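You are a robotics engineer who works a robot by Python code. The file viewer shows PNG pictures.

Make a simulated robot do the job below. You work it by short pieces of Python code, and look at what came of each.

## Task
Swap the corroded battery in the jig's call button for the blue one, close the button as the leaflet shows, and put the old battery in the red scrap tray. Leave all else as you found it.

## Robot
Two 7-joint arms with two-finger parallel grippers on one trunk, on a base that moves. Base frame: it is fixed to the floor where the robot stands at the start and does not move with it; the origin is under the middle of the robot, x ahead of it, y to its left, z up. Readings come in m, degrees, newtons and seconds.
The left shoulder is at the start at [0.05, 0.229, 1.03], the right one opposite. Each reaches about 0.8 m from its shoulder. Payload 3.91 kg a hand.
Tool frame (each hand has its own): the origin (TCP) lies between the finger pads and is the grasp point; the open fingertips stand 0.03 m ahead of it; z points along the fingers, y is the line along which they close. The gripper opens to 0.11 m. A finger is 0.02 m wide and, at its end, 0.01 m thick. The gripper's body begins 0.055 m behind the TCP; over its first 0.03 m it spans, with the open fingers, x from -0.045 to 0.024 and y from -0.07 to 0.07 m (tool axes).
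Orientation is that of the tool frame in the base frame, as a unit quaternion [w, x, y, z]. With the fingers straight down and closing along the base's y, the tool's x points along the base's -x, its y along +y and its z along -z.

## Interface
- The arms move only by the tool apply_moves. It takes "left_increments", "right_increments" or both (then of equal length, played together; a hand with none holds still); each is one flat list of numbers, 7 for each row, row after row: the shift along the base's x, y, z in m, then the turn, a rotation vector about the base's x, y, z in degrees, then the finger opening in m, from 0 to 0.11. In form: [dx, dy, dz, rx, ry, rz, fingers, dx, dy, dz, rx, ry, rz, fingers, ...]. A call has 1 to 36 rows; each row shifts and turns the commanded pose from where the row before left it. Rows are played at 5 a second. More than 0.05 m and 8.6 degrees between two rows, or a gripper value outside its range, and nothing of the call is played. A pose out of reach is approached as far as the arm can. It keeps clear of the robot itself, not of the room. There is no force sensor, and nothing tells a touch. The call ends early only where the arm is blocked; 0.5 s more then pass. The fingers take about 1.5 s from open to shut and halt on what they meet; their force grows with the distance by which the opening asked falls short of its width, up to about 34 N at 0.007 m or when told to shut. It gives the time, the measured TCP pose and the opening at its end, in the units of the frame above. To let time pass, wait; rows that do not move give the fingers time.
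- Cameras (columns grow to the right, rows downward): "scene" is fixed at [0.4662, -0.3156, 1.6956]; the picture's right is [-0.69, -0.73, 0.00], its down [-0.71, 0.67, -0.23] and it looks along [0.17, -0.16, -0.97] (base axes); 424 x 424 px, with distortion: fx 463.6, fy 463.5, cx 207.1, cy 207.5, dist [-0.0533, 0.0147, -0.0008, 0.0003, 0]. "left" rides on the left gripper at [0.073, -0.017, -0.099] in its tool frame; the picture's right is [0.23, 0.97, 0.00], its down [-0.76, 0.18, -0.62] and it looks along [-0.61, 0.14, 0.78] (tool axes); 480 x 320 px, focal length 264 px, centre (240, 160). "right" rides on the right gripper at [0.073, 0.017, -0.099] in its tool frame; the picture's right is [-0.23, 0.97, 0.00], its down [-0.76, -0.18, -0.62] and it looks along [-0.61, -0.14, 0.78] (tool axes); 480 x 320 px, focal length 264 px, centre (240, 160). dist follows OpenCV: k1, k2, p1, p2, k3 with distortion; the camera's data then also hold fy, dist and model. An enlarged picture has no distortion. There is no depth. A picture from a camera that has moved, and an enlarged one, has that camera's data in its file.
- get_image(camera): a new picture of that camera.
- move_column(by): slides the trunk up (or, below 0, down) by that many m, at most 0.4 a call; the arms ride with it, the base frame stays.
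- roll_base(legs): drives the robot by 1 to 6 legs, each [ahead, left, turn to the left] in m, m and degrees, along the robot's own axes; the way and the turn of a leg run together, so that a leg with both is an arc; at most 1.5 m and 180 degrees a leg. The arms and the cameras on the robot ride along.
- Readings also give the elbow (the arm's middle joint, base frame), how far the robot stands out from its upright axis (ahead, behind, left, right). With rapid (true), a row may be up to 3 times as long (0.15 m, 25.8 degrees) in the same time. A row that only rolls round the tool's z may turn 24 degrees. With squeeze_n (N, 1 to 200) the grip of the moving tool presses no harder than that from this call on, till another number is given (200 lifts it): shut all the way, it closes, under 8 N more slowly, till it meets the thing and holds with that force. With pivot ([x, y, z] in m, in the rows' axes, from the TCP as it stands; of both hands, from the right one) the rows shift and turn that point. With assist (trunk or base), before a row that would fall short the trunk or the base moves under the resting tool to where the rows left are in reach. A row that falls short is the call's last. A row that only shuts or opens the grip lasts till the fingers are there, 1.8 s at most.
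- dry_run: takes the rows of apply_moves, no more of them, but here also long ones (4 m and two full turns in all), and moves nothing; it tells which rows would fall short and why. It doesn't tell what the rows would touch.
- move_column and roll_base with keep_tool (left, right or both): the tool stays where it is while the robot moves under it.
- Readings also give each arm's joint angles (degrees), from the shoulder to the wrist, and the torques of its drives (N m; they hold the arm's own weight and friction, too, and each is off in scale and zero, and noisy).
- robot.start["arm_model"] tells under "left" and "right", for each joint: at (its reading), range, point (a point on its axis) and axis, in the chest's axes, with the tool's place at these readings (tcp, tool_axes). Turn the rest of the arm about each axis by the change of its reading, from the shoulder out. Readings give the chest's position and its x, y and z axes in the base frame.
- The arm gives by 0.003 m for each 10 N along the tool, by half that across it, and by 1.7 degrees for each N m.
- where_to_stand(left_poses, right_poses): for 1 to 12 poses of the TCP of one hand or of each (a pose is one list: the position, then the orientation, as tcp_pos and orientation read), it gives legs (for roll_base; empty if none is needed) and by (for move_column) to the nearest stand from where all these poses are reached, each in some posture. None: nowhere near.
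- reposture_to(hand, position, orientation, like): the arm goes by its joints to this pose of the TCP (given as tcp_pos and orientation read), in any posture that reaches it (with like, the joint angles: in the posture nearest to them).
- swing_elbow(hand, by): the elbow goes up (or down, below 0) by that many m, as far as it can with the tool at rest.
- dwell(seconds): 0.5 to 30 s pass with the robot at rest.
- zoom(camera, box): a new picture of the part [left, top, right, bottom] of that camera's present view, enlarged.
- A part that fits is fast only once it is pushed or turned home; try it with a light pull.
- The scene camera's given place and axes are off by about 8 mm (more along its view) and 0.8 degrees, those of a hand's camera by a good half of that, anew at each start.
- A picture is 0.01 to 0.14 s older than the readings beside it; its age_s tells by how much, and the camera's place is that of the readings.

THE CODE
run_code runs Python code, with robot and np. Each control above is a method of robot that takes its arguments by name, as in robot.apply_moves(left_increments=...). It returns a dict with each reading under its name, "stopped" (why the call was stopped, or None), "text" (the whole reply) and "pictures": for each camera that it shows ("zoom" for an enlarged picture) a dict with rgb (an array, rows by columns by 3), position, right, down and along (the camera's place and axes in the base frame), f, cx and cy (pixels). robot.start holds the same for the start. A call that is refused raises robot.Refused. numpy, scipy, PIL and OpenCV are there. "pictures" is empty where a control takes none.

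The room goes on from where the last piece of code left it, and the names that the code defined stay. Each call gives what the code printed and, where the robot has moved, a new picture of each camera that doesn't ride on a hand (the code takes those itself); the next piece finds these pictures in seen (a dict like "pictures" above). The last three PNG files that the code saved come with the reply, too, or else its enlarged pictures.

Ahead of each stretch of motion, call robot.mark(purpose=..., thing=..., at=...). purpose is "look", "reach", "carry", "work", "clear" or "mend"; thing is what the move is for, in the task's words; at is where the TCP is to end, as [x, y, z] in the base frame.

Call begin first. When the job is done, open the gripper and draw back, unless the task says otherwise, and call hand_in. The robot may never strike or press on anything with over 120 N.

Request:
begin()

```text
The code runs in /workdir/runs/start0.
clock: 0.0
left_tcp_pos: [0.4121, -0.0601, 0.9062]
left_orientation: [0.0, 0.0, 1.0, 0.001]
left_grip_width: 0.1101
left_joint angles: [77.8, -0.5, -63.7, 87.6, 75.4, -115.2, 82.0]
left_joint torques: [11.32, -1.48, 2.24, 2.87, -0.21, -0.03, -0.03]
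left_elbow: [0.3561, 0.2077, 0.9731]
right_tcp_pos: [0.3472, -0.4601, 0.9437]
right_orientation: [0.0, 0.0, 1.0, -0.001]
right_grip_width: 0.1101
right_joint angles: [83.8, -10.9, 64.2, 108.1, -91.7, -115.2, -96.2]
right_joint torques: [14.36, -0.01, -7.4, -0.51, -0.1, -0.08, -0.02]
right_elbow: [0.3577, -0.1878, 1.0071]
trunk travel left (down, up): [-0.25, 0.253]
robot x, y, heading: [0.0023, -0.0028, 0.2]
stands out: [0.457, 0.295, 0.295, 0.53]
chest position: [0.0006, -0.0001, 1.029]
chest axes: [[1.0, 0.0, 0.0], [0.0, 1.0, 0.0], [0.0, 0.0, 1.0]]
at 0 s; pictures: scene
```

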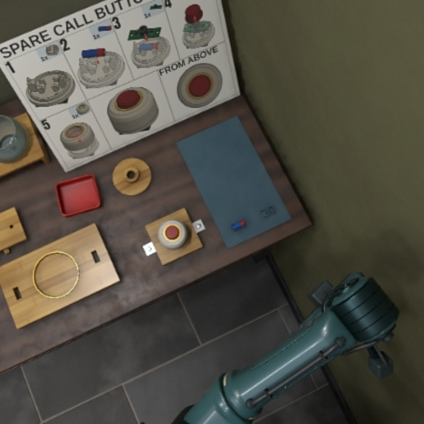

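```python
from PIL import Image
import os
print(robot.start.keys())
print(robot.start['text'])
print(robot.start['arm_model'])
def save(p,name,scale=1):
    im=Image.fromarray(p['rgb'])
    if scale!=1: im=im.resize((int(im.width*scale),int(im.height*scale)),Image.LANCZOS)
    im.save(name)
z=robot.zoom(camera='scene',box=[0,0,250,180])
p=z['pictures']['zoom']; print(p['rgb'].shape, {k:v for k,v in p.items() if k!='rgb'})
save(p,'leaf.png',2)
l=robot.get_image(camera='left'); save(l['pictures']['left'],'l.png',2)
r=robot.get_image(camera='right'); save(r['pictures']['right'],'r.png',2)
print({k:v for k,v in l['pictures']['left'].items() if k!='rgb'})
```

```text
dict_keys(['stopped', 'text', 'clock', 'left_tcp_pos', 'left_orientation', 'left_grip_width', 'left_joint angles', 'left_joint torques', 'left_elbow', 'right_tcp_pos', 'right_orientation', 'right_grip_width', 'right_joint angles', 'right_joint torques', 'right_elbow', 'trunk travel left (down, up)', 'robot x, y, heading', 'stands out', 'chest position', 'chest axes', 'pictures', 'arm_model'])
clock: 0.0
left_tcp_pos: [0.4121, -0.0601, 0.9062]
left_orientation: [0.0, 0.0, 1.0, 0.001]
left_grip_width: 0.1101
left_joint angles: [77.8, -0.5, -63.7, 87.6, 75.4, -115.2, 82.0]
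left_joint torques: [11.32, -1.48, 2.24, 2.87, -0.21, -0.03, -0.03]
left_elbow: [0.3561, 0.2077, 0.9731]
right_tcp_pos: [0.3472, -0.4601, 0.9437]
right_orientation: [0.0, 0.0, 1.0, -0.001]
right_grip_width: 0.1101
right_joint angles: [83.8, -10.9, 64.2, 108.1, -91.7, -115.2, -96.2]
right_joint torques: [14.36, -0.01, -7.4, -0.51, -0.1, -0.08, -0.02]
right_elbow: [0.3577, -0.1878, 1.0071]
trunk travel left (down, up): [-0.25, 0.253]
robot x, y, heading: [0.0023, -0.0028, 0.2]
stands out: [0.457, 0.295, 0.295, 0.53]
chest position: [0.0006, -0.0001, 1.029]
chest axes: [[1.0, 0.0, 0.0], [0.0, 1.0, 0.0], [0.0, 0.0, 1.0]]
{'left': {'at': [77.83, -0.48, -63.73, 87.61, 75.37, -115.17, 81.97], 'range': [[-66.0, 170.0], [-23.0, 147.0], [-147.0, 147.0], [2.0, 144.0], [-164.0, 164.0], [-115.0, 115.0], [-172.0, 172.0]], 'point': [[0.05, 0.1646, 0.0], [0.05, 0.229, 0.0], [0.1409, 0.2282, -0.0196], [0.3547, 0.2085, -0.0566], [0.3864, 0.123, -0.0204], [0.4122, -0.0598, 0.0663], [0.4122, -0.0598, 0.0113]], 'axis': [[0.0, -1.0, 0.0], [0.2108, 0.0, 0.9775], [-0.9775, 0.0084, 0.2107], [-0.1926, -0.4426, -0.8758], [-0.1267, 0.8963, -0.4251], [-0.9902, -0.1399, 0.0001], [0.0001, -0.0002, 1.0]], 'slides': [False, False, False, False, False, False, False], 'tcp': [0.4122, -0.0598, -0.1237], 'tool_axes': [[-1.0, -0.0003, 0.0001], [-0.0003, 1.0, 0.0002], [-0.0001, 0.0002, -1.0]]}, 'right': {'at': [83.78, -10.91, 64.25, 108.09, -91.72, -115.16, -96.17], 'range': [[-66.0, 170.0], [-23.0, 147.0], [-147.0, 147.0], [2.0, 144.0], [-164.0, 164.0], [-115.0, 115.0], [-172.0, 172.0]], 'point': [[0.05, -0.1646, 0.0], [0.05, -0.229, 0.0], [0.1408, -0.2114, -0.0099], [0.3569, -0.188, -0.0247], [0.3675, -0.2763, 0.0167], [0.3477, -0.4598, 0.1036], [0.3477, -0.4598, 0.0486]], 'axis': [[0.0, -1.0, 0.0], [-0.1084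, 0.0, -0.9941], [0.9762, 0.1892, -0.1065], [-0.0159, -0.4266, -0.9043], [-0.0972, -0.8995, 0.426], [-0.9942, 0.1075, 0.0], [-0.0001, -0.0009, -1.0]], 'slides': [False, False, False, False, False, False, False], 'tcp': [0.3477, -0.4599, -0.0864], 'tool_axes': [[-1.0, -0.0001, 0.0001], [-0.0001, 1.0, -0.0009], [-0.0001, -0.0009, -1.0]]}}
(424, 424, 3) {'position': array([ 0.4662, -0.3156,  1.6956]), 'right': array([-0.6871, -0.7266,  0.    ]), 'down': array([-0.7075,  0.669 , -0.2276]), 'along': array([ 0.1654, -0.1564, -0.9737]), 'f': 772.4, 'cx': 351.8, 'cy': 371.8, 'age_s': 0.095}
{'position': array([ 0.3391, -0.0785,  1.0043]), 'right': array([-2.278e-01,  9.737e-01,  9.000e-04]), 'down': array([0.761 , 0.1775, 0.6239]), 'along': array([ 0.6074,  0.1428, -0.7814]), 'f': 263.5, 'cx': 240.0, 'cy': 160.0, 'age_s': 0.043}
at 0 s; pictures: leaf.png, l.png, r.png
```

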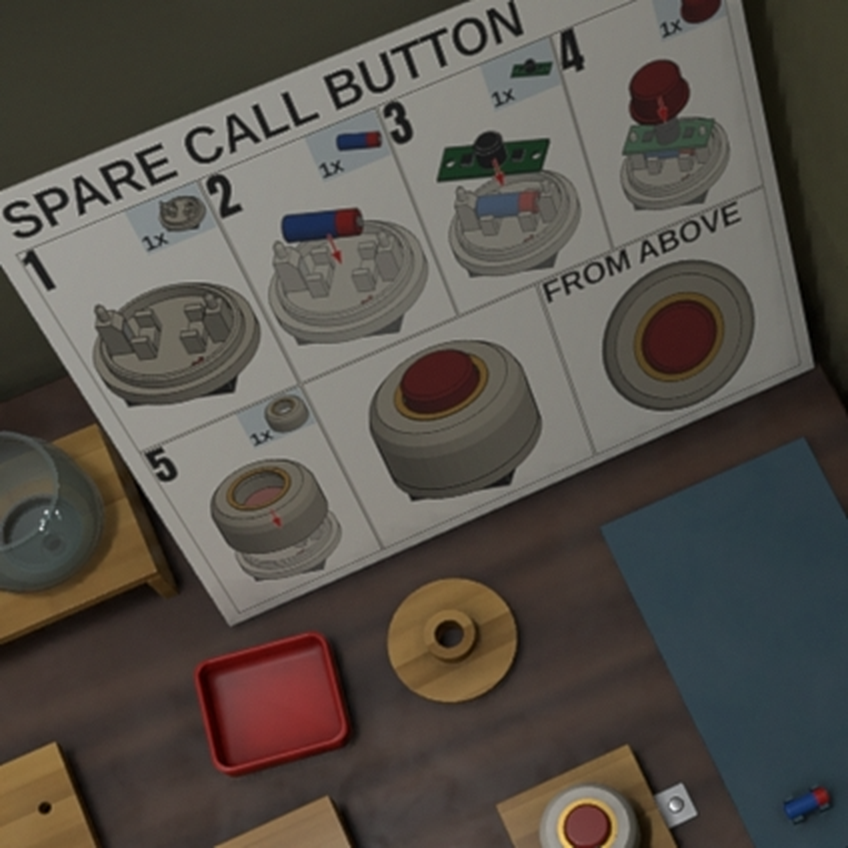

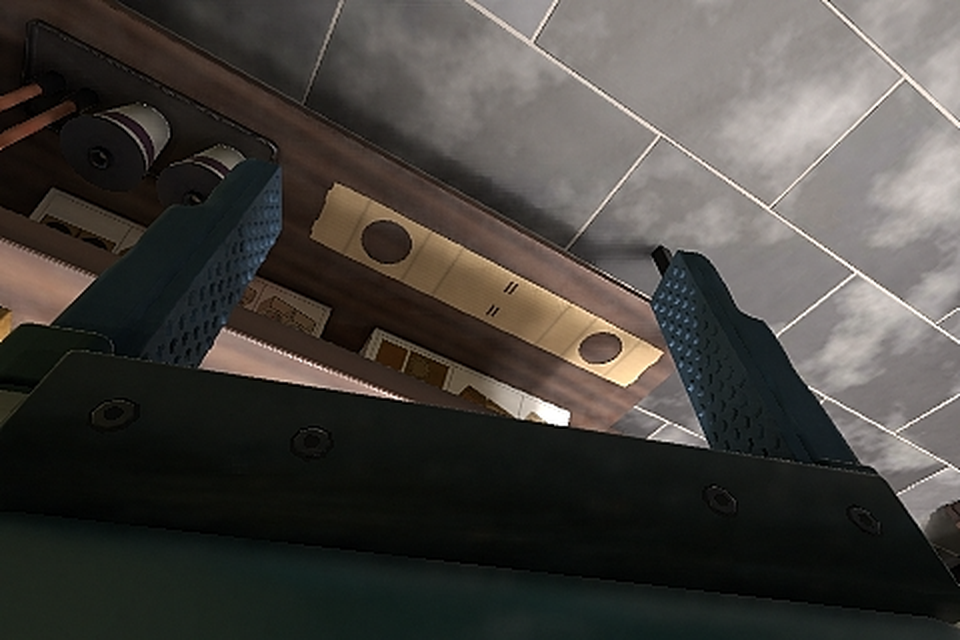

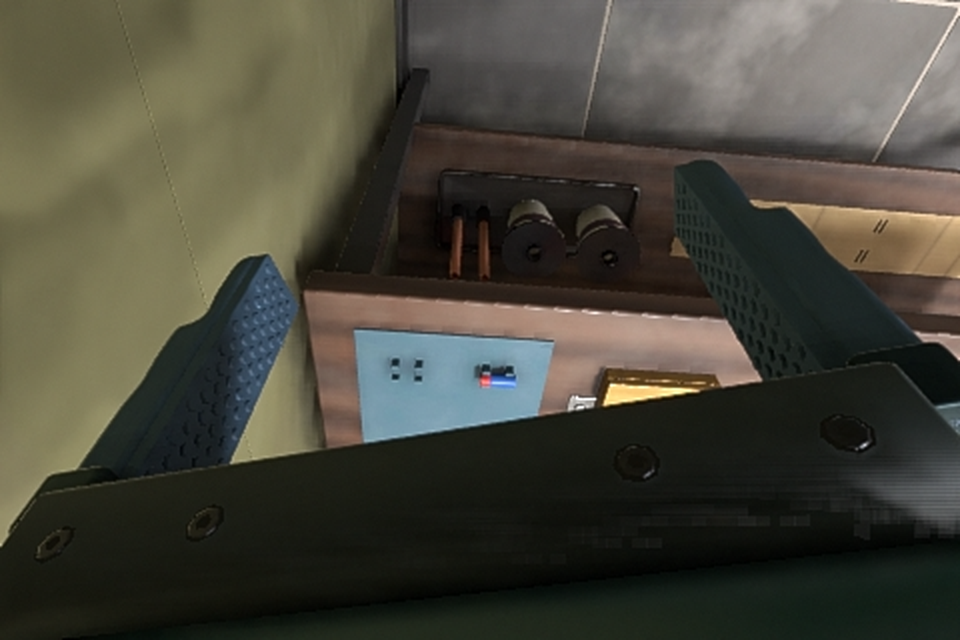

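```python
def zoom(cam,box,name,scale=2):
    z=robot.zoom(camera=cam,box=box); p=z['pictures']['zoom']; save(p,name,scale); return p
zoom('scene',[18,48,89,119],'a.png')
zoom('scene',[65,33,136,104],'b.png')
zoom('scene',[112,12,183,83],'c.png')
```

```text
at 0 s; pictures: a.png, b.png, c.png
```

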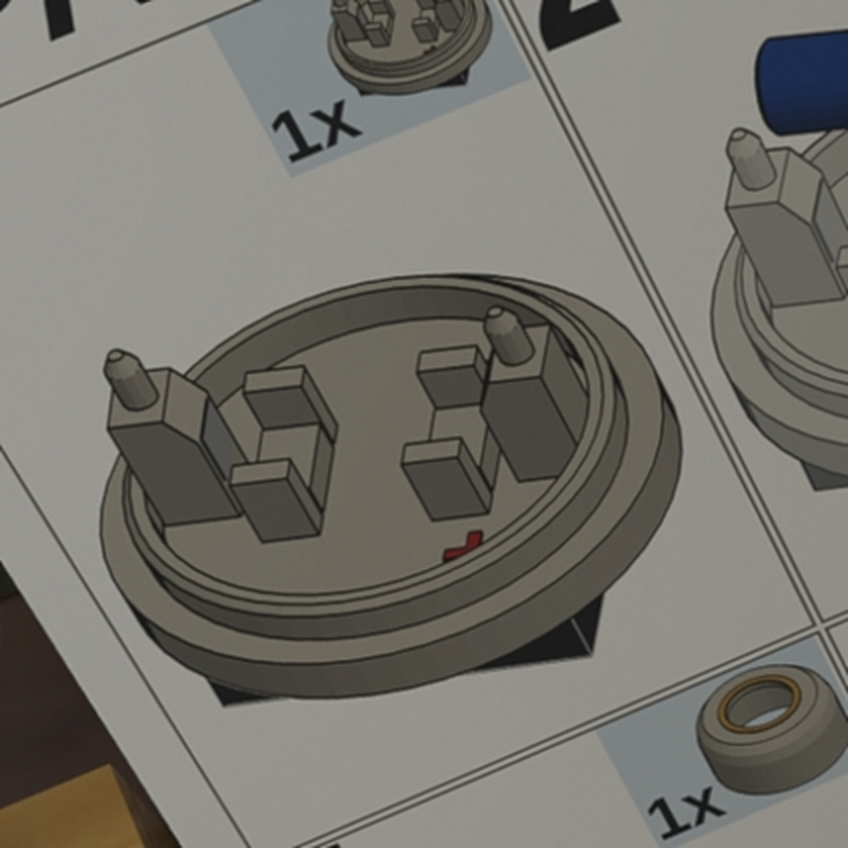

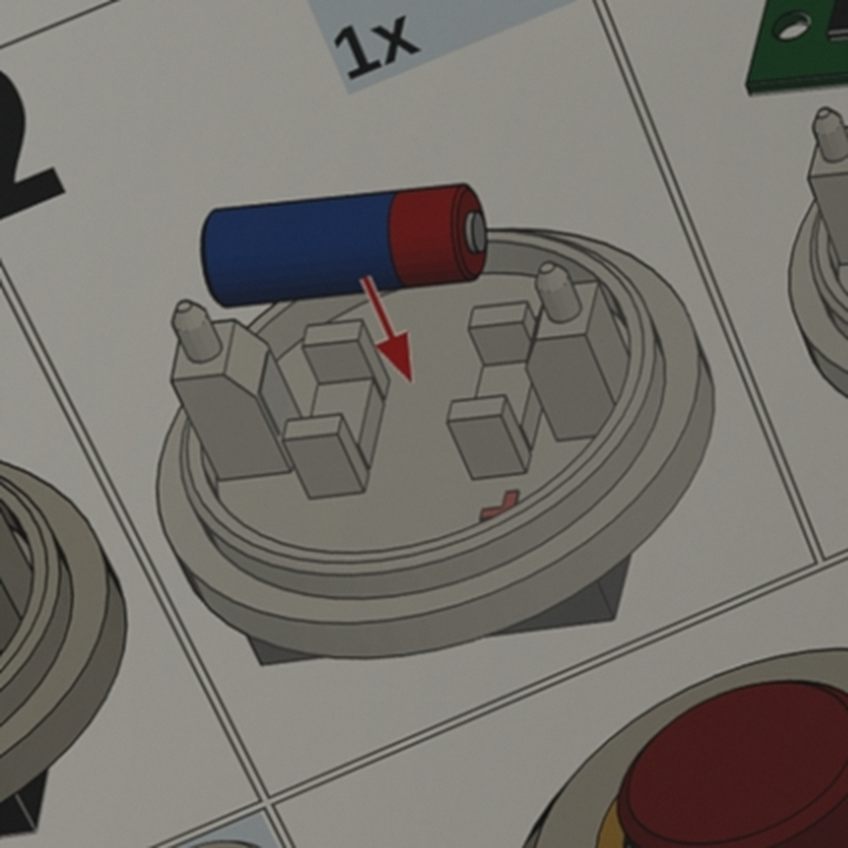

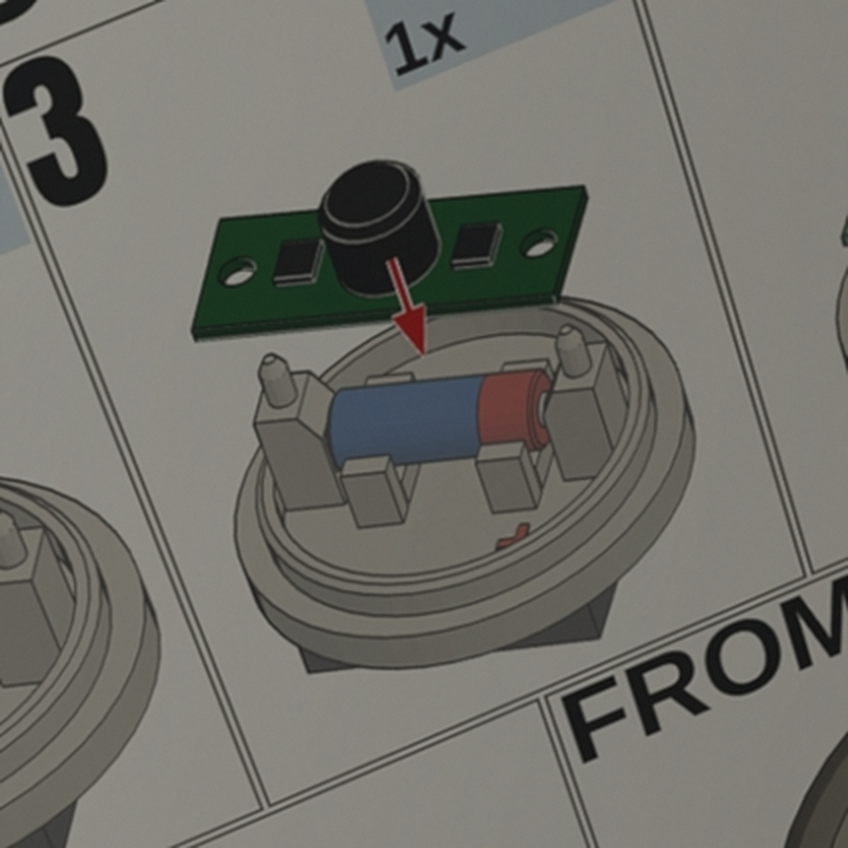

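```python
zoom('scene',[160,0,231,71],'a.png')
zoom('scene',[42,98,113,169],'b.png')
zoom('scene',[95,45,235,155],'c.png')
```

```text
at 0 s; pictures: a.png, b.png, c.png
```

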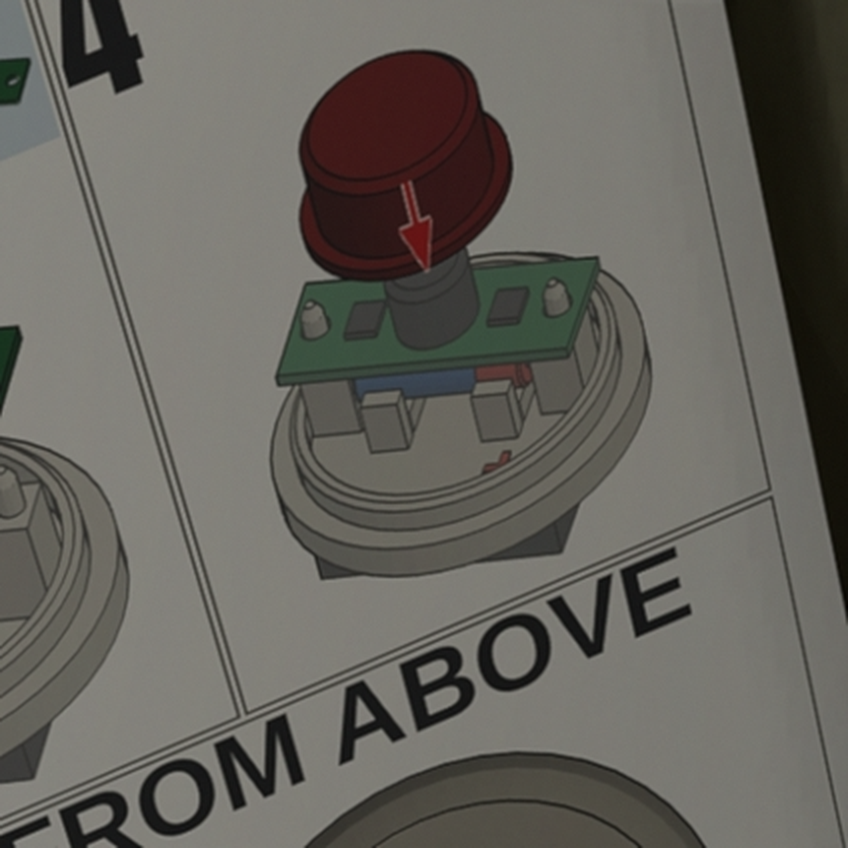

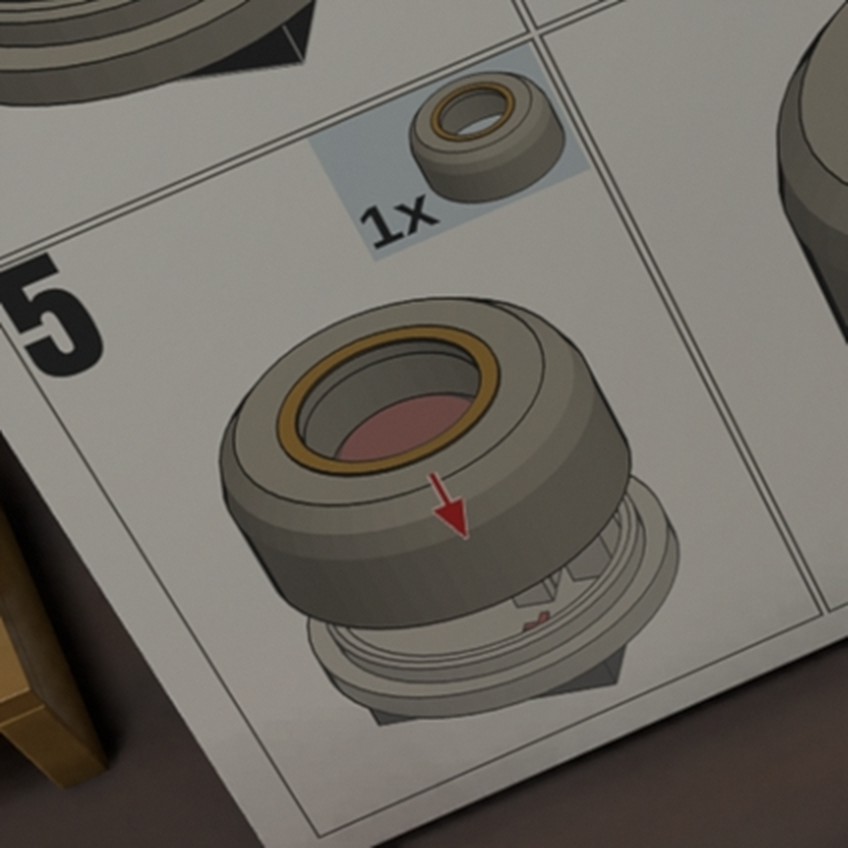

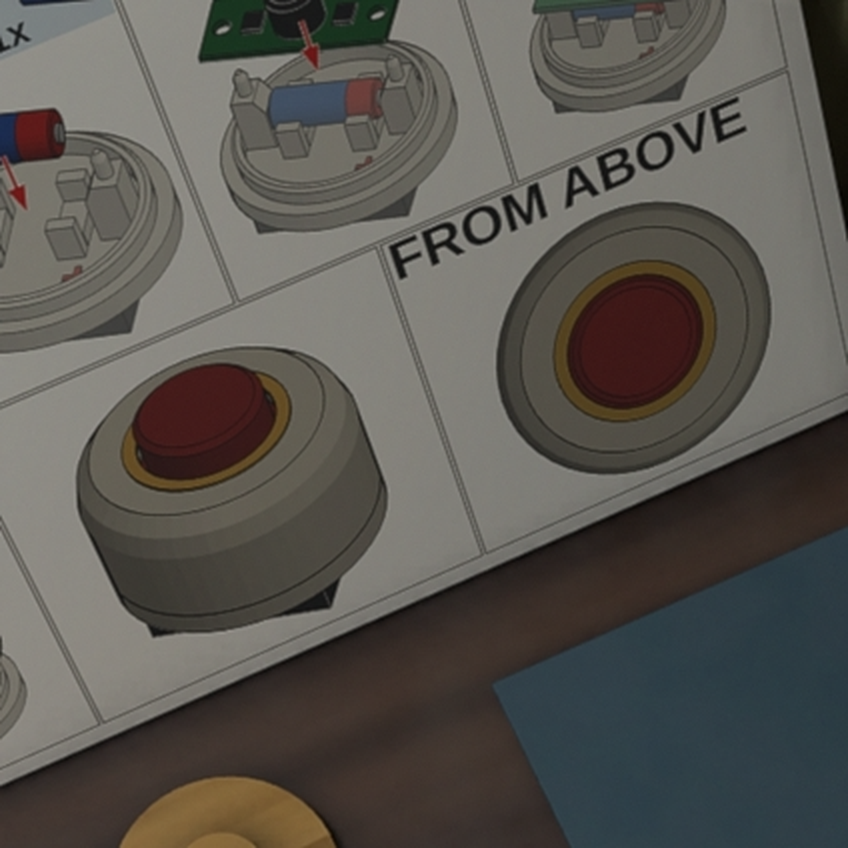

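```python
pj=zoom('scene',[137,200,208,271],'a.png')
pm=zoom('scene',[218,180,289,251],'b.png')
ps=zoom('scene',[50,135,160,245],'c.png')
```

```text
at 0 s; pictures: a.png, b.png, c.png
```

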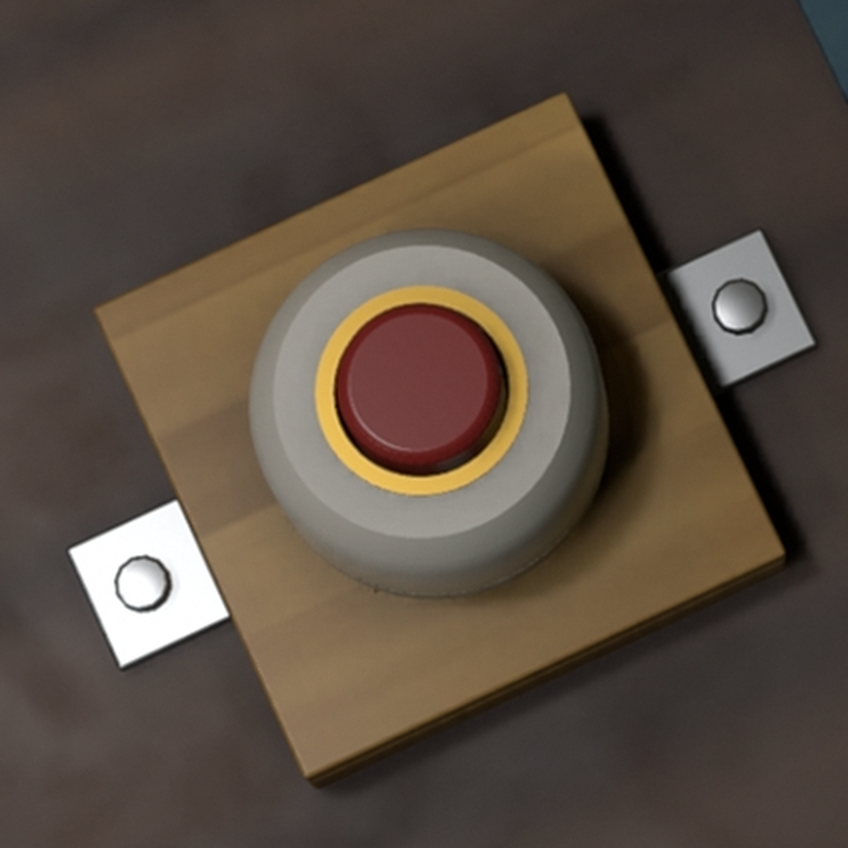

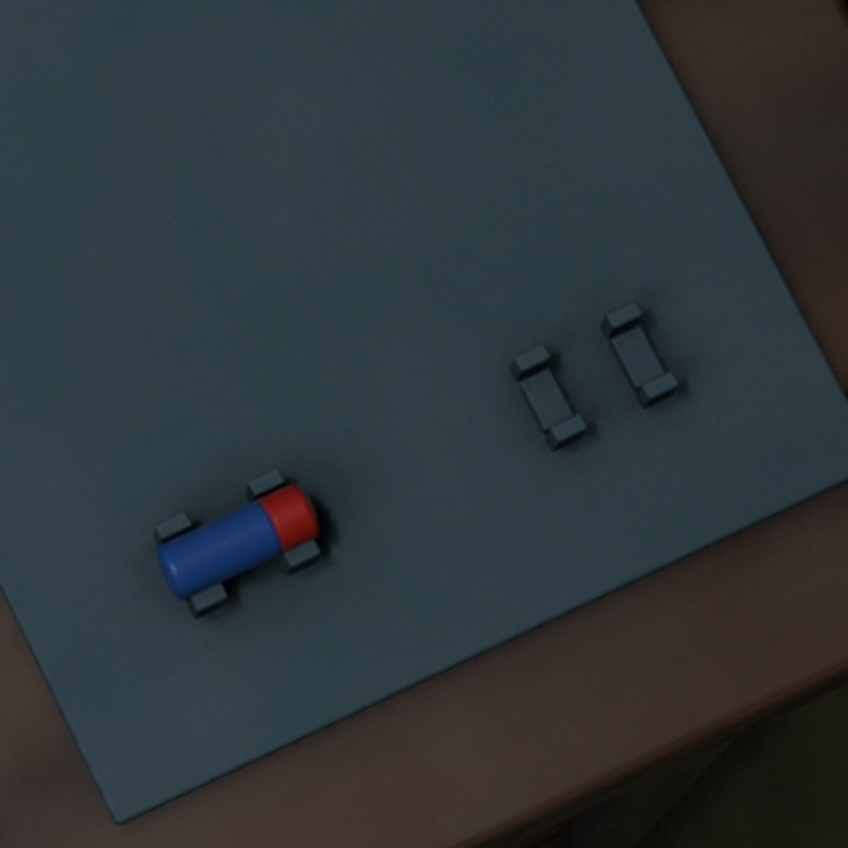

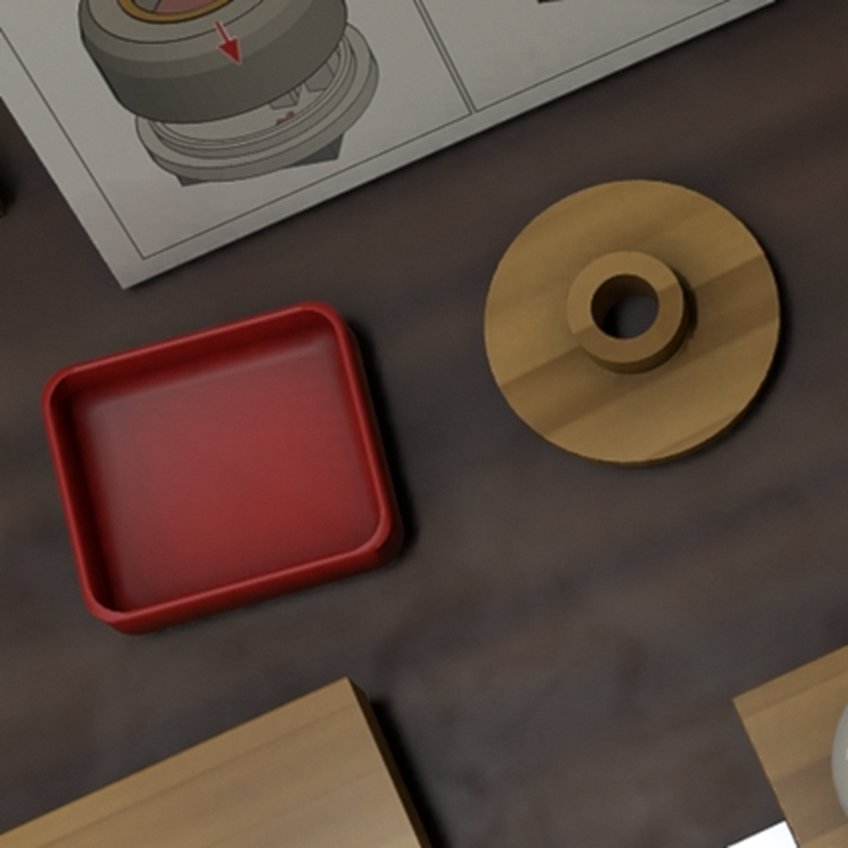

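```python
import cv2
from scipy.spatial.transform import Rotation as Rot
def ray(p,u,v):
    if 'dist' in p and p.get('dist') is not None:
        K=np.array([[p['f'],0,p['cx']],[0,p.get('fy',p['f']),p['cy']],[0,0,1]])
        x,y=cv2.undistortPoints(np.array([[[u,v]]],float),K,np.array(p['dist'],float))[0,0]
    else:
        x=(u-p['cx'])/p['f']; y=(v-p['cy'])/p['f']
    d=np.array(p['along'])+x*np.array(p['right'])+y*np.array(p['down'])
    return np.array(p['position'],float),d/np.linalg.norm(d)
def onz(p,u,v,z):
    o,d=ray(p,u,v); return o+d*(z-o[2])/d[2]
def tri(rs):
    A=np.zeros((3,3));b=np.zeros(3)
    for o,d in rs:
        M=np.eye(3)-np.outer(d,d);A+=M;b+=M@o
    X=np.linalg.solve(A,b)
    return X,[round(float(np.linalg.norm(np.cross(X-o,d))),4) for o,d in rs]
def proj(p,X):
    d=np.array(X)-np.array(p['position']); z=d@np.array(p['along'])
    return np.array([p['cx']+p['f']*(d@np.array(p['right']))/z,p['cy']+p['f']*(d@np.array(p['down']))/z])
def info(p): return {k:v for k,v in p.items() if k!='rgb'}
pr=zoom('right',[140,125,300,232],'a.png',2)
print(info(pr),pr['rgb'].shape); print(info(pm)); print(info(robot.start['pictures']['scene']))
pr2=zoom('right',[270,150,390,230],'b.png',2)
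pm2=zoom('scene',[160,100,330,270],'c.png',2)
```

```text
{'position': array([ 0.274 , -0.4416,  1.0423]), 'right': array([ 0.2274,  0.9738, -0.0017]), 'down': array([ 0.7615, -0.1768,  0.6235]), 'along': array([ 0.607 , -0.1431, -0.7818]), 'f': 788.0, 'cx': 299.8, 'cy': 104.7, 'age_s': 0.031} (320, 480, 3)
{'position': array([ 0.4662, -0.3156,  1.6956]), 'right': array([-0.6871, -0.7266,  0.    ]), 'down': array([-0.7075,  0.669 , -0.2276]), 'along': array([ 0.1654, -0.1564, -0.9737]), 'f': 2761.4, 'cx': -65.1, 'cy': 164.0, 'age_s': 0.095}
{'position': array([ 0.4662, -0.3156,  1.6956]), 'right': array([-0.6871, -0.7266,  0.    ]), 'down': array([-0.7075,  0.669 , -0.2276]), 'along': array([ 0.1654, -0.1564, -0.9737]), 'f': 463.6, 'cx': 207.1, 'cy': 207.5, 'fy': 463.5, 'dist': array([-0.0533,  0.0147, -0.0008,  0.0003,  0.    ]), 'model': 'radial', 'age_s': 0.095}
at 0 s; pictures: a.png, b.png, c.png
```

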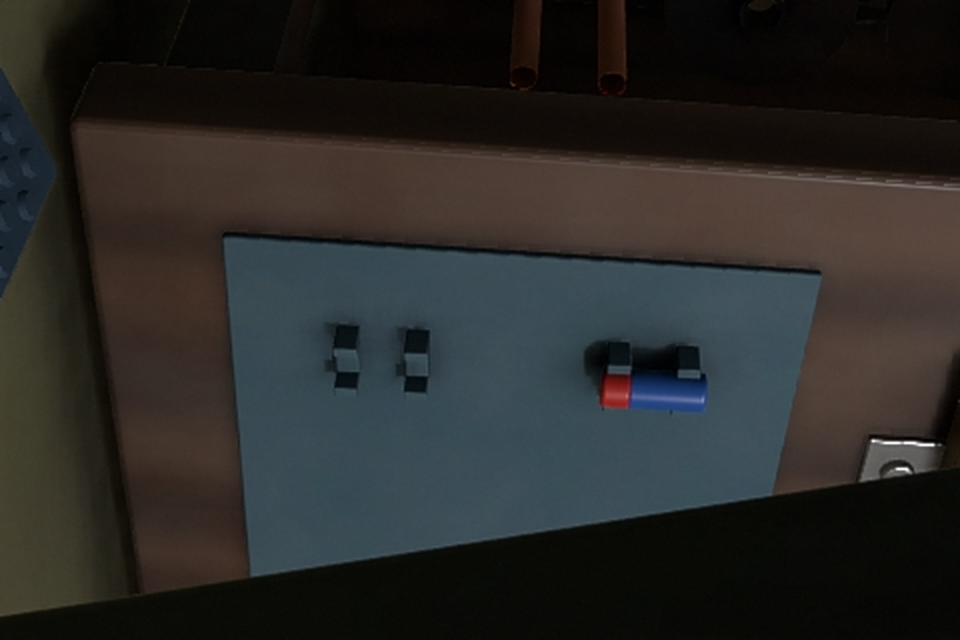

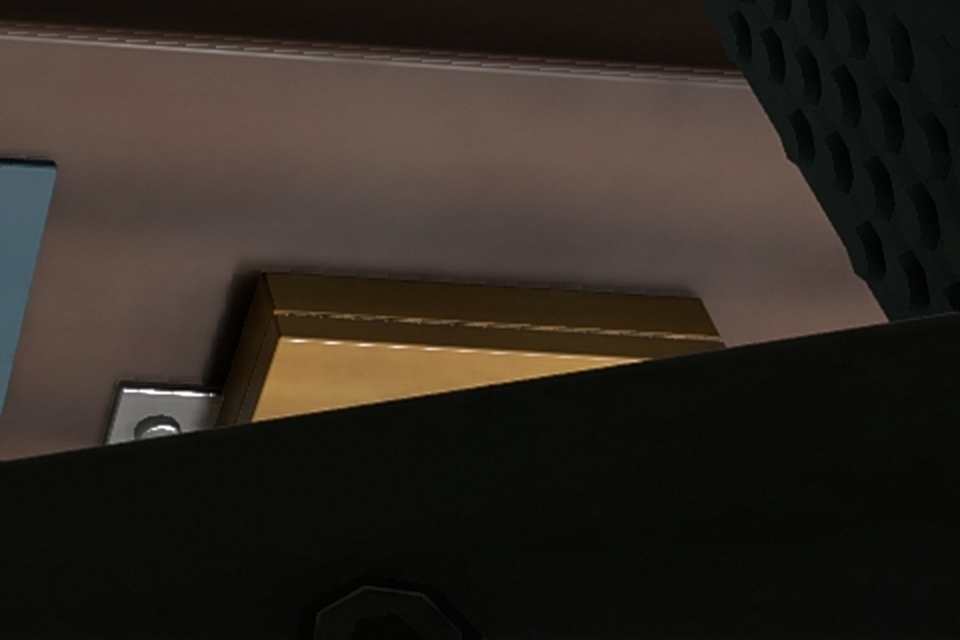

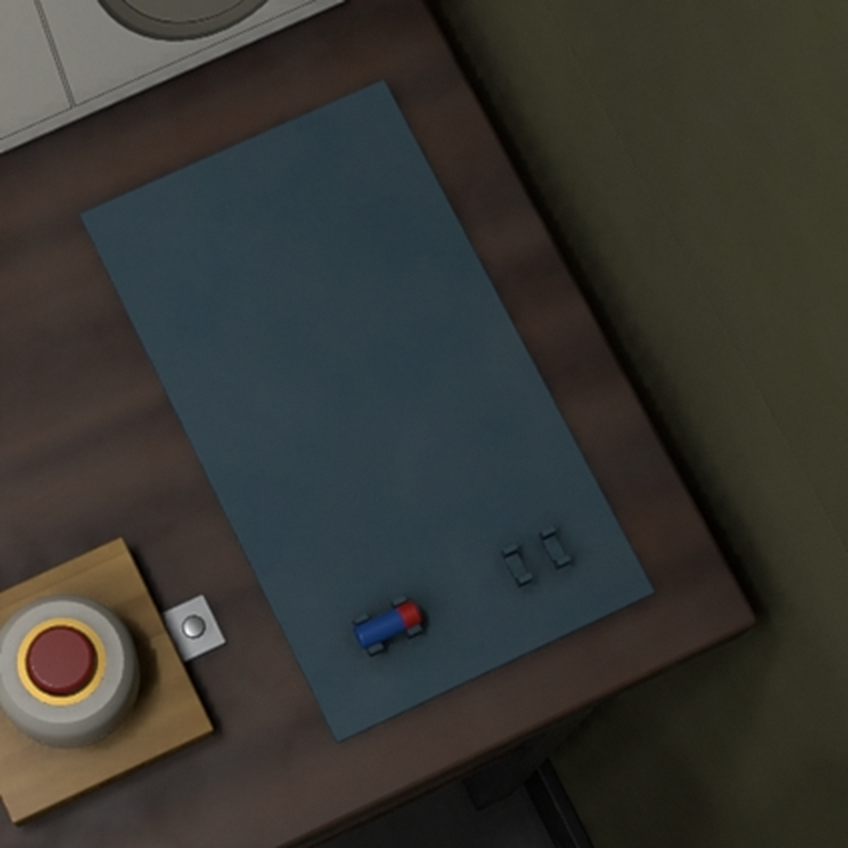

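```python
def r2(p,u,v,s=2): return ray(p,(u+0.5)/s-0.5,(v+0.5)/s-0.5)
def z2(p,u,v,z,s=2): return onz(p,(u+0.5)/s-0.5,(v+0.5)/s-0.5,z)
np.set_printoptions(precision=4,suppress=True)
print('mat near-left',tri([r2(pm2,338,741),r2(pr,821,273)]))
print('mat near-right',tri([r2(pm2,655,591),r2(pr,223,237)]))
print('table corner',tri([r2(pm2,754,622),r2(pr,74,122)]))
print('bat',tri([r2(pm,238,541),r2(pr,654,390)]))
print('jig corner',tri([r2(pj,783,556),r2(pr2,280,337)]))
print('tab corner',tri([r2(pj,817,343),r2(pr2,121,388)]))
```

```text
mat near-left (array([ 0.5353, -0.4432,  0.7456]), [0.0038, 0.0038])
mat near-right (array([ 0.4878, -0.5819,  0.7513]), [0.0027, 0.0027])
table corner (array([ 0.4498, -0.603 ,  0.7497]), [0.0028, 0.0028])
bat (array([ 0.5545, -0.4901,  0.7577]), [0.0035, 0.0035])
jig corner (array([ 0.573 , -0.4073,  0.7615]), [0.0045, 0.0045])
tab corner (array([ 0.5976, -0.4385,  0.7458]), [0.0042, 0.0042])
at 0 s; pictures: none, as the robot has not moved
```

```python
zt=0.747
for n,uv in dict(nl=(338,741),nr=(655,591),fr=(386,81),fl=(81,215)).items(): print('mat',n,z2(pm2,*uv,zt+0.002))
for n,uv in dict(a=(96,311),b=(567,93),c=(783,556),d=(306,779)).items(): print('jig',n,z2(pj,*uv,zt+0.017))
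for z in (0.80,0.81,0.82):
    print(z,'cap',z2(pj,417,380,z),'ring',z2(pj,422,390,z), np.linalg.norm(z2(pj,316,390,z)-z2(pj,528,390,z)), 'outer',np.linalg.norm(z2(pj,250,410,z-0.015)-z2(pj,607,410,z-0.015)))
print('bat',z2(pm,168,573,zt+.013),z2(pm,311,509,zt+.013))
print('tray',[z2(ps,*uv,zt+0.02) for uv in [(45,375),(335,297),(398,545),(100,628)]])
print('stand',z2(ps,632,322,zt+0.01))
s0=robot.start['pictures']['scene']
print('leaflet',onz(s0,68,172,zt),onz(s0,240,96,zt))
print('table edge',onz(s0,0,370,zt),onz(s0,312,224,zt))
print('wall floor',onz(s0,272,255,0),onz(s0,362,420,0))
```

```text
mat nl [ 0.5345 -0.439   0.749 ]
mat nr [ 0.4886 -0.5799  0.749 ]
mat fr [ 0.7317 -0.6588  0.749 ]
mat fl [ 0.7781 -0.518   0.749 ]
jig a [ 0.6836 -0.346   0.764 ]
jig b [ 0.6562 -0.4308  0.764 ]
jig c [ 0.5717 -0.4027  0.764 ]
jig d [ 0.5993 -0.3184  0.764 ]
0.8 cap [ 0.6302 -0.3755  0.8   ] ring [ 0.6284 -0.375   0.8   ] 0.03486548742931654 outer 0.059645652959972754
0.81 cap [ 0.6284 -0.3749  0.81  ] ring [ 0.6266 -0.3743  0.81  ] 0.034476189892142385 outer 0.058990638102077136
0.82 cap [ 0.6266 -0.3742  0.82  ] ring [ 0.6248 -0.3737  0.82  ] 0.03408689235496823 outer 0.05833562324418157
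bat [ 0.5585 -0.4734  0.76  ] [ 0.5496 -0.4992  0.76  ]
tray [array([ 0.8793, -0.2695,  0.767 ]), array([ 0.842 , -0.3413,  0.767 ]), array([ 0.7768, -0.3085,  0.767 ]), array([ 0.8143, -0.2356,  0.767 ])]
stand [ 0.784  -0.3967  0.757 ]
leaflet [ 0.8899 -0.3044  0.747 ] [ 0.7627 -0.697   0.747 ]
table edge [0.6687 0.0555 0.747 ] [ 0.451  -0.6029  0.747 ]
wall floor [ 0.4601 -0.638   0.    ] [-0.1588 -0.4587  0.    ]
at 0 s; pictures: none, as the robot has not moved
```

```python
pb0=zoom('right',[185,160,265,213],'a.png',2)
pf1=zoom('right',[40,115,190,245],'b.png',2)
pf2=zoom('right',[310,70,460,200],'c.png',2)
print(info(pb0),info(pf1),info(pf2))
```

```text
{'position': array([ 0.274 , -0.4416,  1.0423]), 'right': array([ 0.2274,  0.9738, -0.0017]), 'down': array([ 0.7615, -0.1768,  0.6235]), 'along': array([ 0.607 , -0.1431, -0.7818]), 'f': 1580.8, 'cx': 330.0, 'cy': 1.0, 'age_s': 0.031} {'position': array([ 0.274 , -0.4416,  1.0423]), 'right': array([ 0.2274,  0.9738, -0.0017]), 'down': array([ 0.7615, -0.1768,  0.6235]), 'along': array([ 0.607 , -0.1431, -0.7818]), 'f': 648.6, 'cx': 547.7, 'cy': 110.8, 'age_s': 0.031} {'position': array([ 0.274 , -0.4416,  1.0423]), 'right': array([ 0.2274,  0.9738, -0.0017]), 'down': array([ 0.7615, -0.1768,  0.6235]), 'along': array([ 0.607 , -0.1431, -0.7818]), 'f': 648.6, 'cx': -110.8, 'cy': 221.5, 'age_s': 0.031}
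at 0 s; pictures: a.png, b.png, c.png
```

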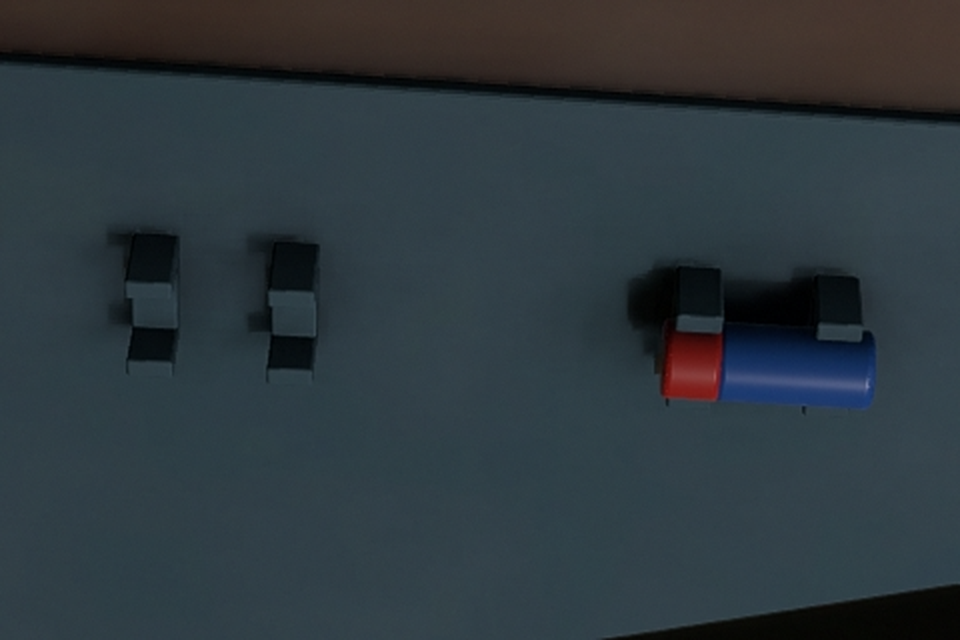

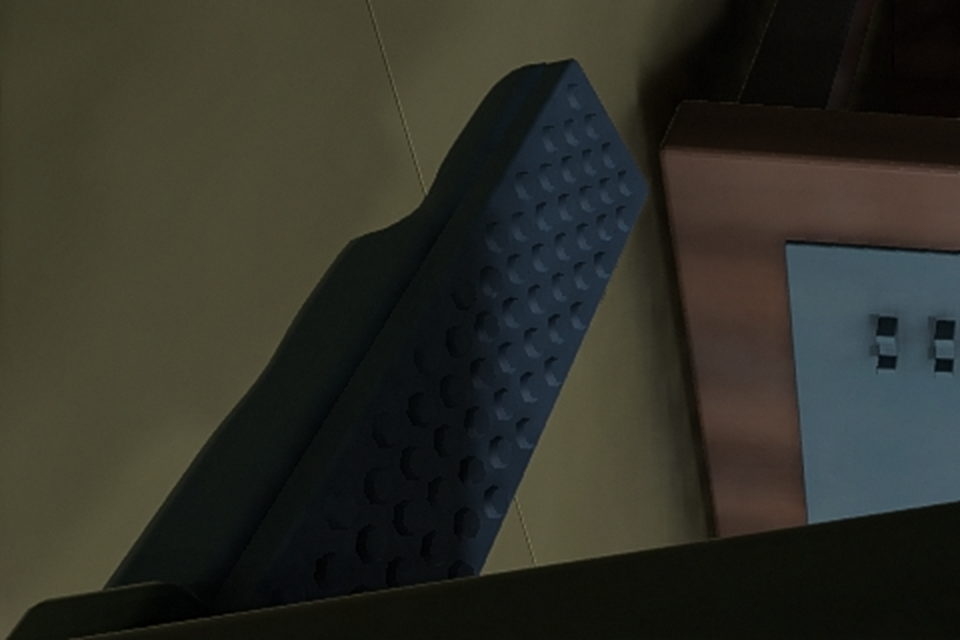

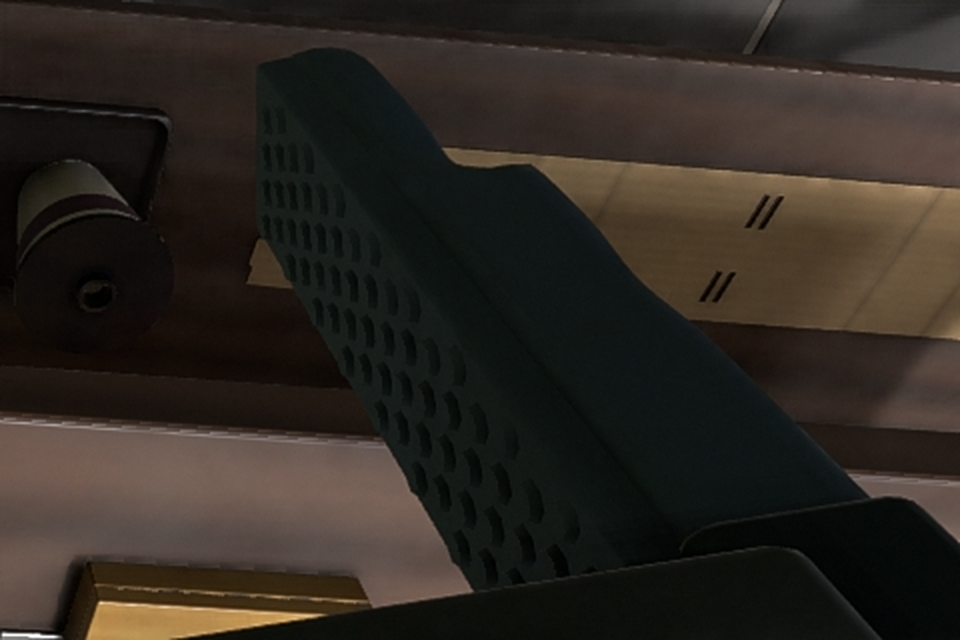

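```python
def Rq(q): return Rot.from_quat([q[1],q[2],q[3],q[0]])
def qR(R): q=R.as_quat(); return [float(q[3]),float(q[0]),float(q[1]),float(q[2])]
st=robot.start
Rt=Rq(st['right_orientation']); Pt=np.array(st['right_tcp_pos'])
def tool_on_y(p,u,v,y,Rt,Pt):
    o,d=r2(p,u,v); o=Rt.inv().apply(o-Pt); d=Rt.inv().apply(d); return o+d*(y-o[1])/d[1]
for uv in [(574,59),(648,188),(480,574),(490,195)]: print(uv,tool_on_y(pf1,*uv,-0.055,Rt,Pt))
for uv in [(258,68),(258,232),(472,590)]: print(uv,tool_on_y(pf2,*uv,0.055,Rt,Pt))
print('cam in tool',Rt.inv().apply(pf1['position']-Pt),[Rt.inv().apply(pf1[k]) for k in ('right','down','along')])
AM=st['arm_model']
def fk(hand,q):
    m=AM[hand]; R=Rot.identity(); t=np.zeros(3); pts=[]
    for i in range(7):
        p=np.array(m['point'][i]); a=np.array(m['axis'][i]); a=a/np.linalg.norm(a)
        pts.append(R.apply(p)+t)
        Ri=Rot.from_rotvec(a*np.radians(q[i]-m['at'][i])); ti=p-Ri.apply(p)
        t=R.apply(ti)+t; R=R*Ri
    return R.apply(m['tcp'])+t, R*Rot.from_matrix(np.array(m['tool_axes']).T), pts
print(fk('right',AM['right']['at'])[0])
def down(yaw,tilt=0): return Rot.from_euler('z',yaw,degrees=True)*Rot.from_quat([0,1,0,0])*Rot.from_euler('y',tilt,degrees=True)
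poses=[[0.628,-0.375,0.82]+qR(down(-18)),[0.628,-0.375,0.81]+qR(down(72)),[0.828,-0.289,0.79]+qR(down(40)),[0.554,-0.486,0.78]+qR(down(72)),[0.70,-0.57,0.79]+qR(down(-18)),[0.628,-0.375,0.92]+qR(down(-18))]
print(robot.where_to_stand(right_poses=poses)['text'])
```

```text
(574, 59) [ 0.013  -0.055   0.0248]
(648, 188) [-0.0056 -0.055   0.0251]
(480, 574) [-0.0061 -0.055  -0.0297]
(490, 195) [ 0.0132 -0.055  -0.0003]
(258, 68) [0.0092 0.055  0.0323]
(258, 232) [-0.011   0.055   0.0326]
(472, 590) [-0.0101  0.055  -0.0258]
cam in tool [ 0.0732  0.0183 -0.0986] [array([-0.2274,  0.9738, -0.0002]), array([-0.7615, -0.178 , -0.6231]), array([-0.607 , -0.1415,  0.7821])]
[ 0.3477 -0.4599 -0.0864]
legs: [[0.3, 0.0, 0.0]]
by: 0.0
at 0 s; pictures: scene
```

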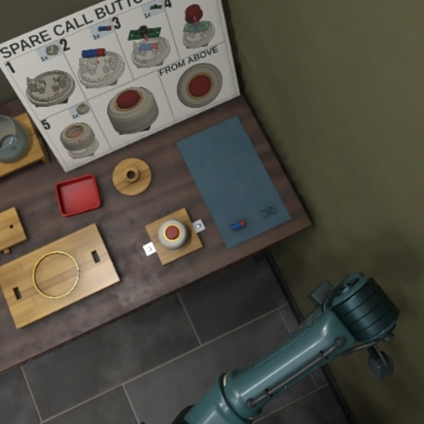

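```python
from scipy.optimize import least_squares
def ik(hand,P,R,q0,chest,head=0,w=0.002):
    Rh=Rot.from_euler('z',head,degrees=True)
    Pl=Rh.inv().apply(np.array(P)-chest); Rl=Rh.inv()*R
    rng=np.array(AM[hand]['range']); q0=np.clip(q0,rng[:,0]+1e-3,rng[:,1]-1e-3)
    def f(q):
        p,r,_=fk(hand,q)
        return np.r_[(p-Pl)*10,(r*Rl.inv()).as_rotvec()*2,np.radians(q-q0)*w]
    s=least_squares(f,q0,bounds=(rng[:,0],rng[:,1]),max_nfev=40)
    p,r,pts=fk(hand,s.x)
    return s.x,np.linalg.norm(p-Pl),Rh.apply(pts[3])+chest
U=np.array([np.cos(np.radians(-18)),np.sin(np.radians(-18)),0]);V=np.array([-U[1],U[0],0])
import time
t0=time.time()
for bx,by,dz in [(0.25,0,0.12),(0.25,0,0.2)]:
  for yaw in (72,-108):
    chest=np.array([bx,by,1.029+dz]); q=np.array(AM['right']['at'])
    print('---',bx,by,dz,yaw)
    for n,P,R in [('pre',[0.628,-0.375,0.92],down((yaw)/2)),('jig',[0.628,-0.375,0.81],down(yaw)),('mat',[0.66,-0.52,0.78],down(yaw)),('jigT',[0.628,-0.375,0.80],down(yaw,25)),('tray',[0.828,-0.289,0.79],down(yaw,25)),('bat',[0.554,-0.486,0.785],down(yaw,25)),('jigT-',[0.628,-0.375,0.80],down(yaw,-25)),('tray-',[0.828,-0.289,0.79],down(yaw,-25)),('bat-',[0.554,-0.486,0.785],down(yaw,-25))]:
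        q,e,el=ik('right',P,R,q,chest)
        print(n,np.round(q),round(e,4),np.round(el,2),'v',round(el@V,2))
print(time.time()-t0)
```

```text
--- 0.25 0 0.12 72
pre [  55.  -23.   59.  113.  -64. -115. -111.] 0.0114 [ 0.55 -0.12  0.99] v 0.05
jig [  35.  -22.   54.  109.  -43. -109. -133.] 0.0 [ 0.48 -0.13  0.91] v 0.02
mat [  47.    0.   68.   79.  -43.  -98. -139.] 0.0 [ 0.53 -0.25  0.94] v -0.07
jigT [  20.  -19.   31.  106.  -53. -102. -116.] 0.0 [ 0.42 -0.14  0.88] v 0.0
tray [ 53. -12.  29.  42. -55. -93. -82.] 0.0 [ 0.56 -0.17  0.98] v 0.01
bat [  15.   -9.   45.  110.  -40.  -99. -129.] 0.0 [ 0.4  -0.19  0.86] v -0.06
jigT- [  53.  -17.   82.  102.  -43. -115. -151.] 0.0 [ 0.54 -0.16  0.97] v 0.02
tray- [  62.  -13.   74.   58.  -39.  -94. -115.] 0.0 [ 0.57 -0.18  1.01] v 0.01
bat- [  54.    3.   94.   93.  -49. -115. -168.] 0.0 [ 0.55 -0.26  0.97] v -0.08
--- 0.25 0 0.12 -108
pre [  55.  -23.   59.  113.  -64. -115.  -21.] 0.0114 [ 0.55 -0.12  0.99] v 0.05
jig [  37.  -23.   56.  109.  -45. -108.   45.] 0.0 [ 0.48 -0.12  0.92] v 0.03
mat [ 49.  -0.  71.  79. -46. -96.  39.] 0.0 [ 0.54 -0.25  0.95] v -0.07
jigT [  55.  -17.   85.  102.  -45. -113.   28.] 0.0 [ 0.55 -0.16  0.98] v 0.02
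tray [ 61. -13.  73.  58. -38. -94.  65.] 0.0 [ 0.57 -0.18  1.01] v 0.01
bat [  54.    3.   94.   93.  -49. -115.   12.] 0.0 [ 0.55 -0.26  0.97] v -0.08
jigT- [ 23. -23.  35. 106. -56. -98.  62.] 0.0 [ 0.43 -0.12  0.89] v 0.02
tray- [ 54. -14.  34.  42. -59. -92.  97.] 0.0 [ 0.56 -0.17  0.98] v 0.01
bat- [ 18. -11.  48. 110. -42. -96.  49.] 0.0 [ 0.41 -0.18  0.86] v -0.05
--- 0.25 0 0.2 72
pre [  40.  -23.   55.  111.  -49. -111. -101.] 0.0 [ 0.5  -0.12  1.01] v 0.04
jig [  26.  -20.   53.   99.  -33.  -99. -126.] 0.0 [ 0.44 -0.14  0.97] v 0.0
mat [  39.    4.   66.   67.  -34.  -89. -132.] 0.0 [ 0.5  -0.27  0.99] v -0.1
jigT [ 11.  -8.  21.  95. -37. -99. -98.] 0.0 [ 0.37 -0.19  0.93] v -0.07
tray [ 61.  -2.  15.   8. -40. -77. -64.] 0.0015 [ 0.58 -0.22  1.09] v -0.03
bat [ 50.  24.  -8.   2.  -4. -82. -83.] 0.1008 [ 0.53 -0.35  1.06] v -0.17
jigT- [  50.   31.   -3.    2.   51.  -91. -120.] 0.0826 [ 0.52 -0.39  1.07] v -0.21
tray- [ 42.  16.  -6.  41.  41. -80. -85.] 0.0 [ 0.51 -0.31  1.02] v -0.14
bat- [  -7.   28.   35.   82.   51.  -99. -104.] 0.0 [ 0.29 -0.39  0.96] v -0.28
--- 0.25 0 0.2 -108
pre [  40.  -23.   55.  111.  -49. -111.  -11.] 0.0 [ 0.5  -0.12  1.01] v 0.04
jig [ 32. -23.  61.  99. -39. -96.  49.] 0.0 [ 0.46 -0.12  0.99] v 0.03
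mat [ 43.   2.  72.  67. -40. -86.  45.] 0.0 [ 0.51 -0.26  1.01] v -0.09
jigT [  45.  -15.   84.   91.  -33. -106.   34.] 0.0 [ 0.52 -0.17  1.01] v 0.0
tray [ 56.  -6.  73.  41. -34. -81.  68.] 0.0 [ 0.56 -0.22  1.06] v -0.03
bat [  45.    3.   96.   82.  -38. -106.   18.] 0.0 [ 0.52 -0.27  1.01] v -0.09
jigT- [ 20. -23.  40.  95. -53. -87.  69.] 0.0 [ 0.41 -0.12  0.96] v 0.01
tray- [ 61.  -4.  41.   8. -65. -76. 115.] 0.0015 [ 0.58 -0.22  1.09] v -0.03
bat- [ 17. -14.  54.  98. -42. -81.  53.] 0.0 [ 0.4  -0.17  0.94] v -0.04
9.480238199234009
at 0 s; pictures: none, as the robot has not moved
```

```python
robot.mark(purpose='reach',thing="call button's cover",at=[0.617,-0.42,0.944])
a=robot.move_column(by=0.16,keep_tool='right'); print(a['text'])
if not a['stopped']:
    a=robot.roll_base(legs=[[0.27,0.04,0]]); print(a['text'])
g=robot.get_image(camera='right'); im1=g['pictures']['right']; save(im1,'a.png',2); print(g['text'])
```

```text
clock: 3.0
left_tcp_pos: [0.4111, -0.0595, 1.0654]
left_orientation: [0.0, 0.0, 1.0, 0.001]
left_grip_width: 0.1101
left_joint angles: [77.8, -0.5, -63.8, 87.6, 75.4, -115.1, 82.0]
left_joint torques: [11.51, -1.08, 2.35, 3.04, -0.15, -0.06, 0.0]
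left_elbow: [0.3543, 0.2109, 1.1303]
right_tcp_pos: [0.3484, -0.4598, 0.9421]
right_orientation: [0.0, 0.0, 1.0, 0.0]
right_grip_width: 0.1101
right_joint angles: [68.4, -15.7, 79.3, 110.5, -71.9, -101.2, -91.0]
right_joint torques: [14.38, 0.29, -7.87, 1.82, -0.24, -0.16, -0.02]
right_elbow: [0.3344, -0.1646, 1.0814]
trunk travel left (down, up): [-0.41, 0.093]
robot x, y, heading: [0.0023, -0.0028, 0.2]
stands out: [0.457, 0.295, 0.295, 0.53]
chest position: [0.0003, -0.0, 1.1887]
chest axes: [[1.0, 0.0, 0.0], [0.0, 1.0, 0.0], [0.0, 0.0, 1.0]]
clock: 5.2
left_tcp_pos: [0.6786, -0.0226, 1.0655]
left_orientation: [0.0, 0.003, 1.0, 0.001]
left_grip_width: 0.1101
left_joint angles: [77.9, -0.5, -63.7, 87.6, 75.4, -115.2, 82.0]
left_joint torques: [11.36, -1.32, 2.37, 2.93, -0.19, -0.02, -0.03]
left_elbow: [0.6197, 0.2453, 1.1333]
right_tcp_pos: [0.611, -0.4229, 0.9435]
right_orientation: [0.0, 0.002, 1.0, 0.0]
right_grip_width: 0.1101
right_joint angles: [68.4, -15.7, 79.2, 110.5, -71.9, -101.2, -91.0]
right_joint torques: [14.17, 0.74, -7.66, 1.61, -0.14, -0.08, -0.01]
right_elbow: [0.5993, -0.1285, 1.0837]
trunk travel left (down, up): [-0.409, 0.094]
robot x, y, heading: [0.2651, 0.0392, -0.3]
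stands out: [0.457, 0.295, 0.295, 0.53]
chest position: [0.2668, 0.0402, 1.1895]
chest axes: [[1.0, -0.0055, -0.0004], [0.0055, 1.0, 0.0], [0.0004, 0.0, 1.0]]
taken
at 5 s; pictures: scene, a.png
```

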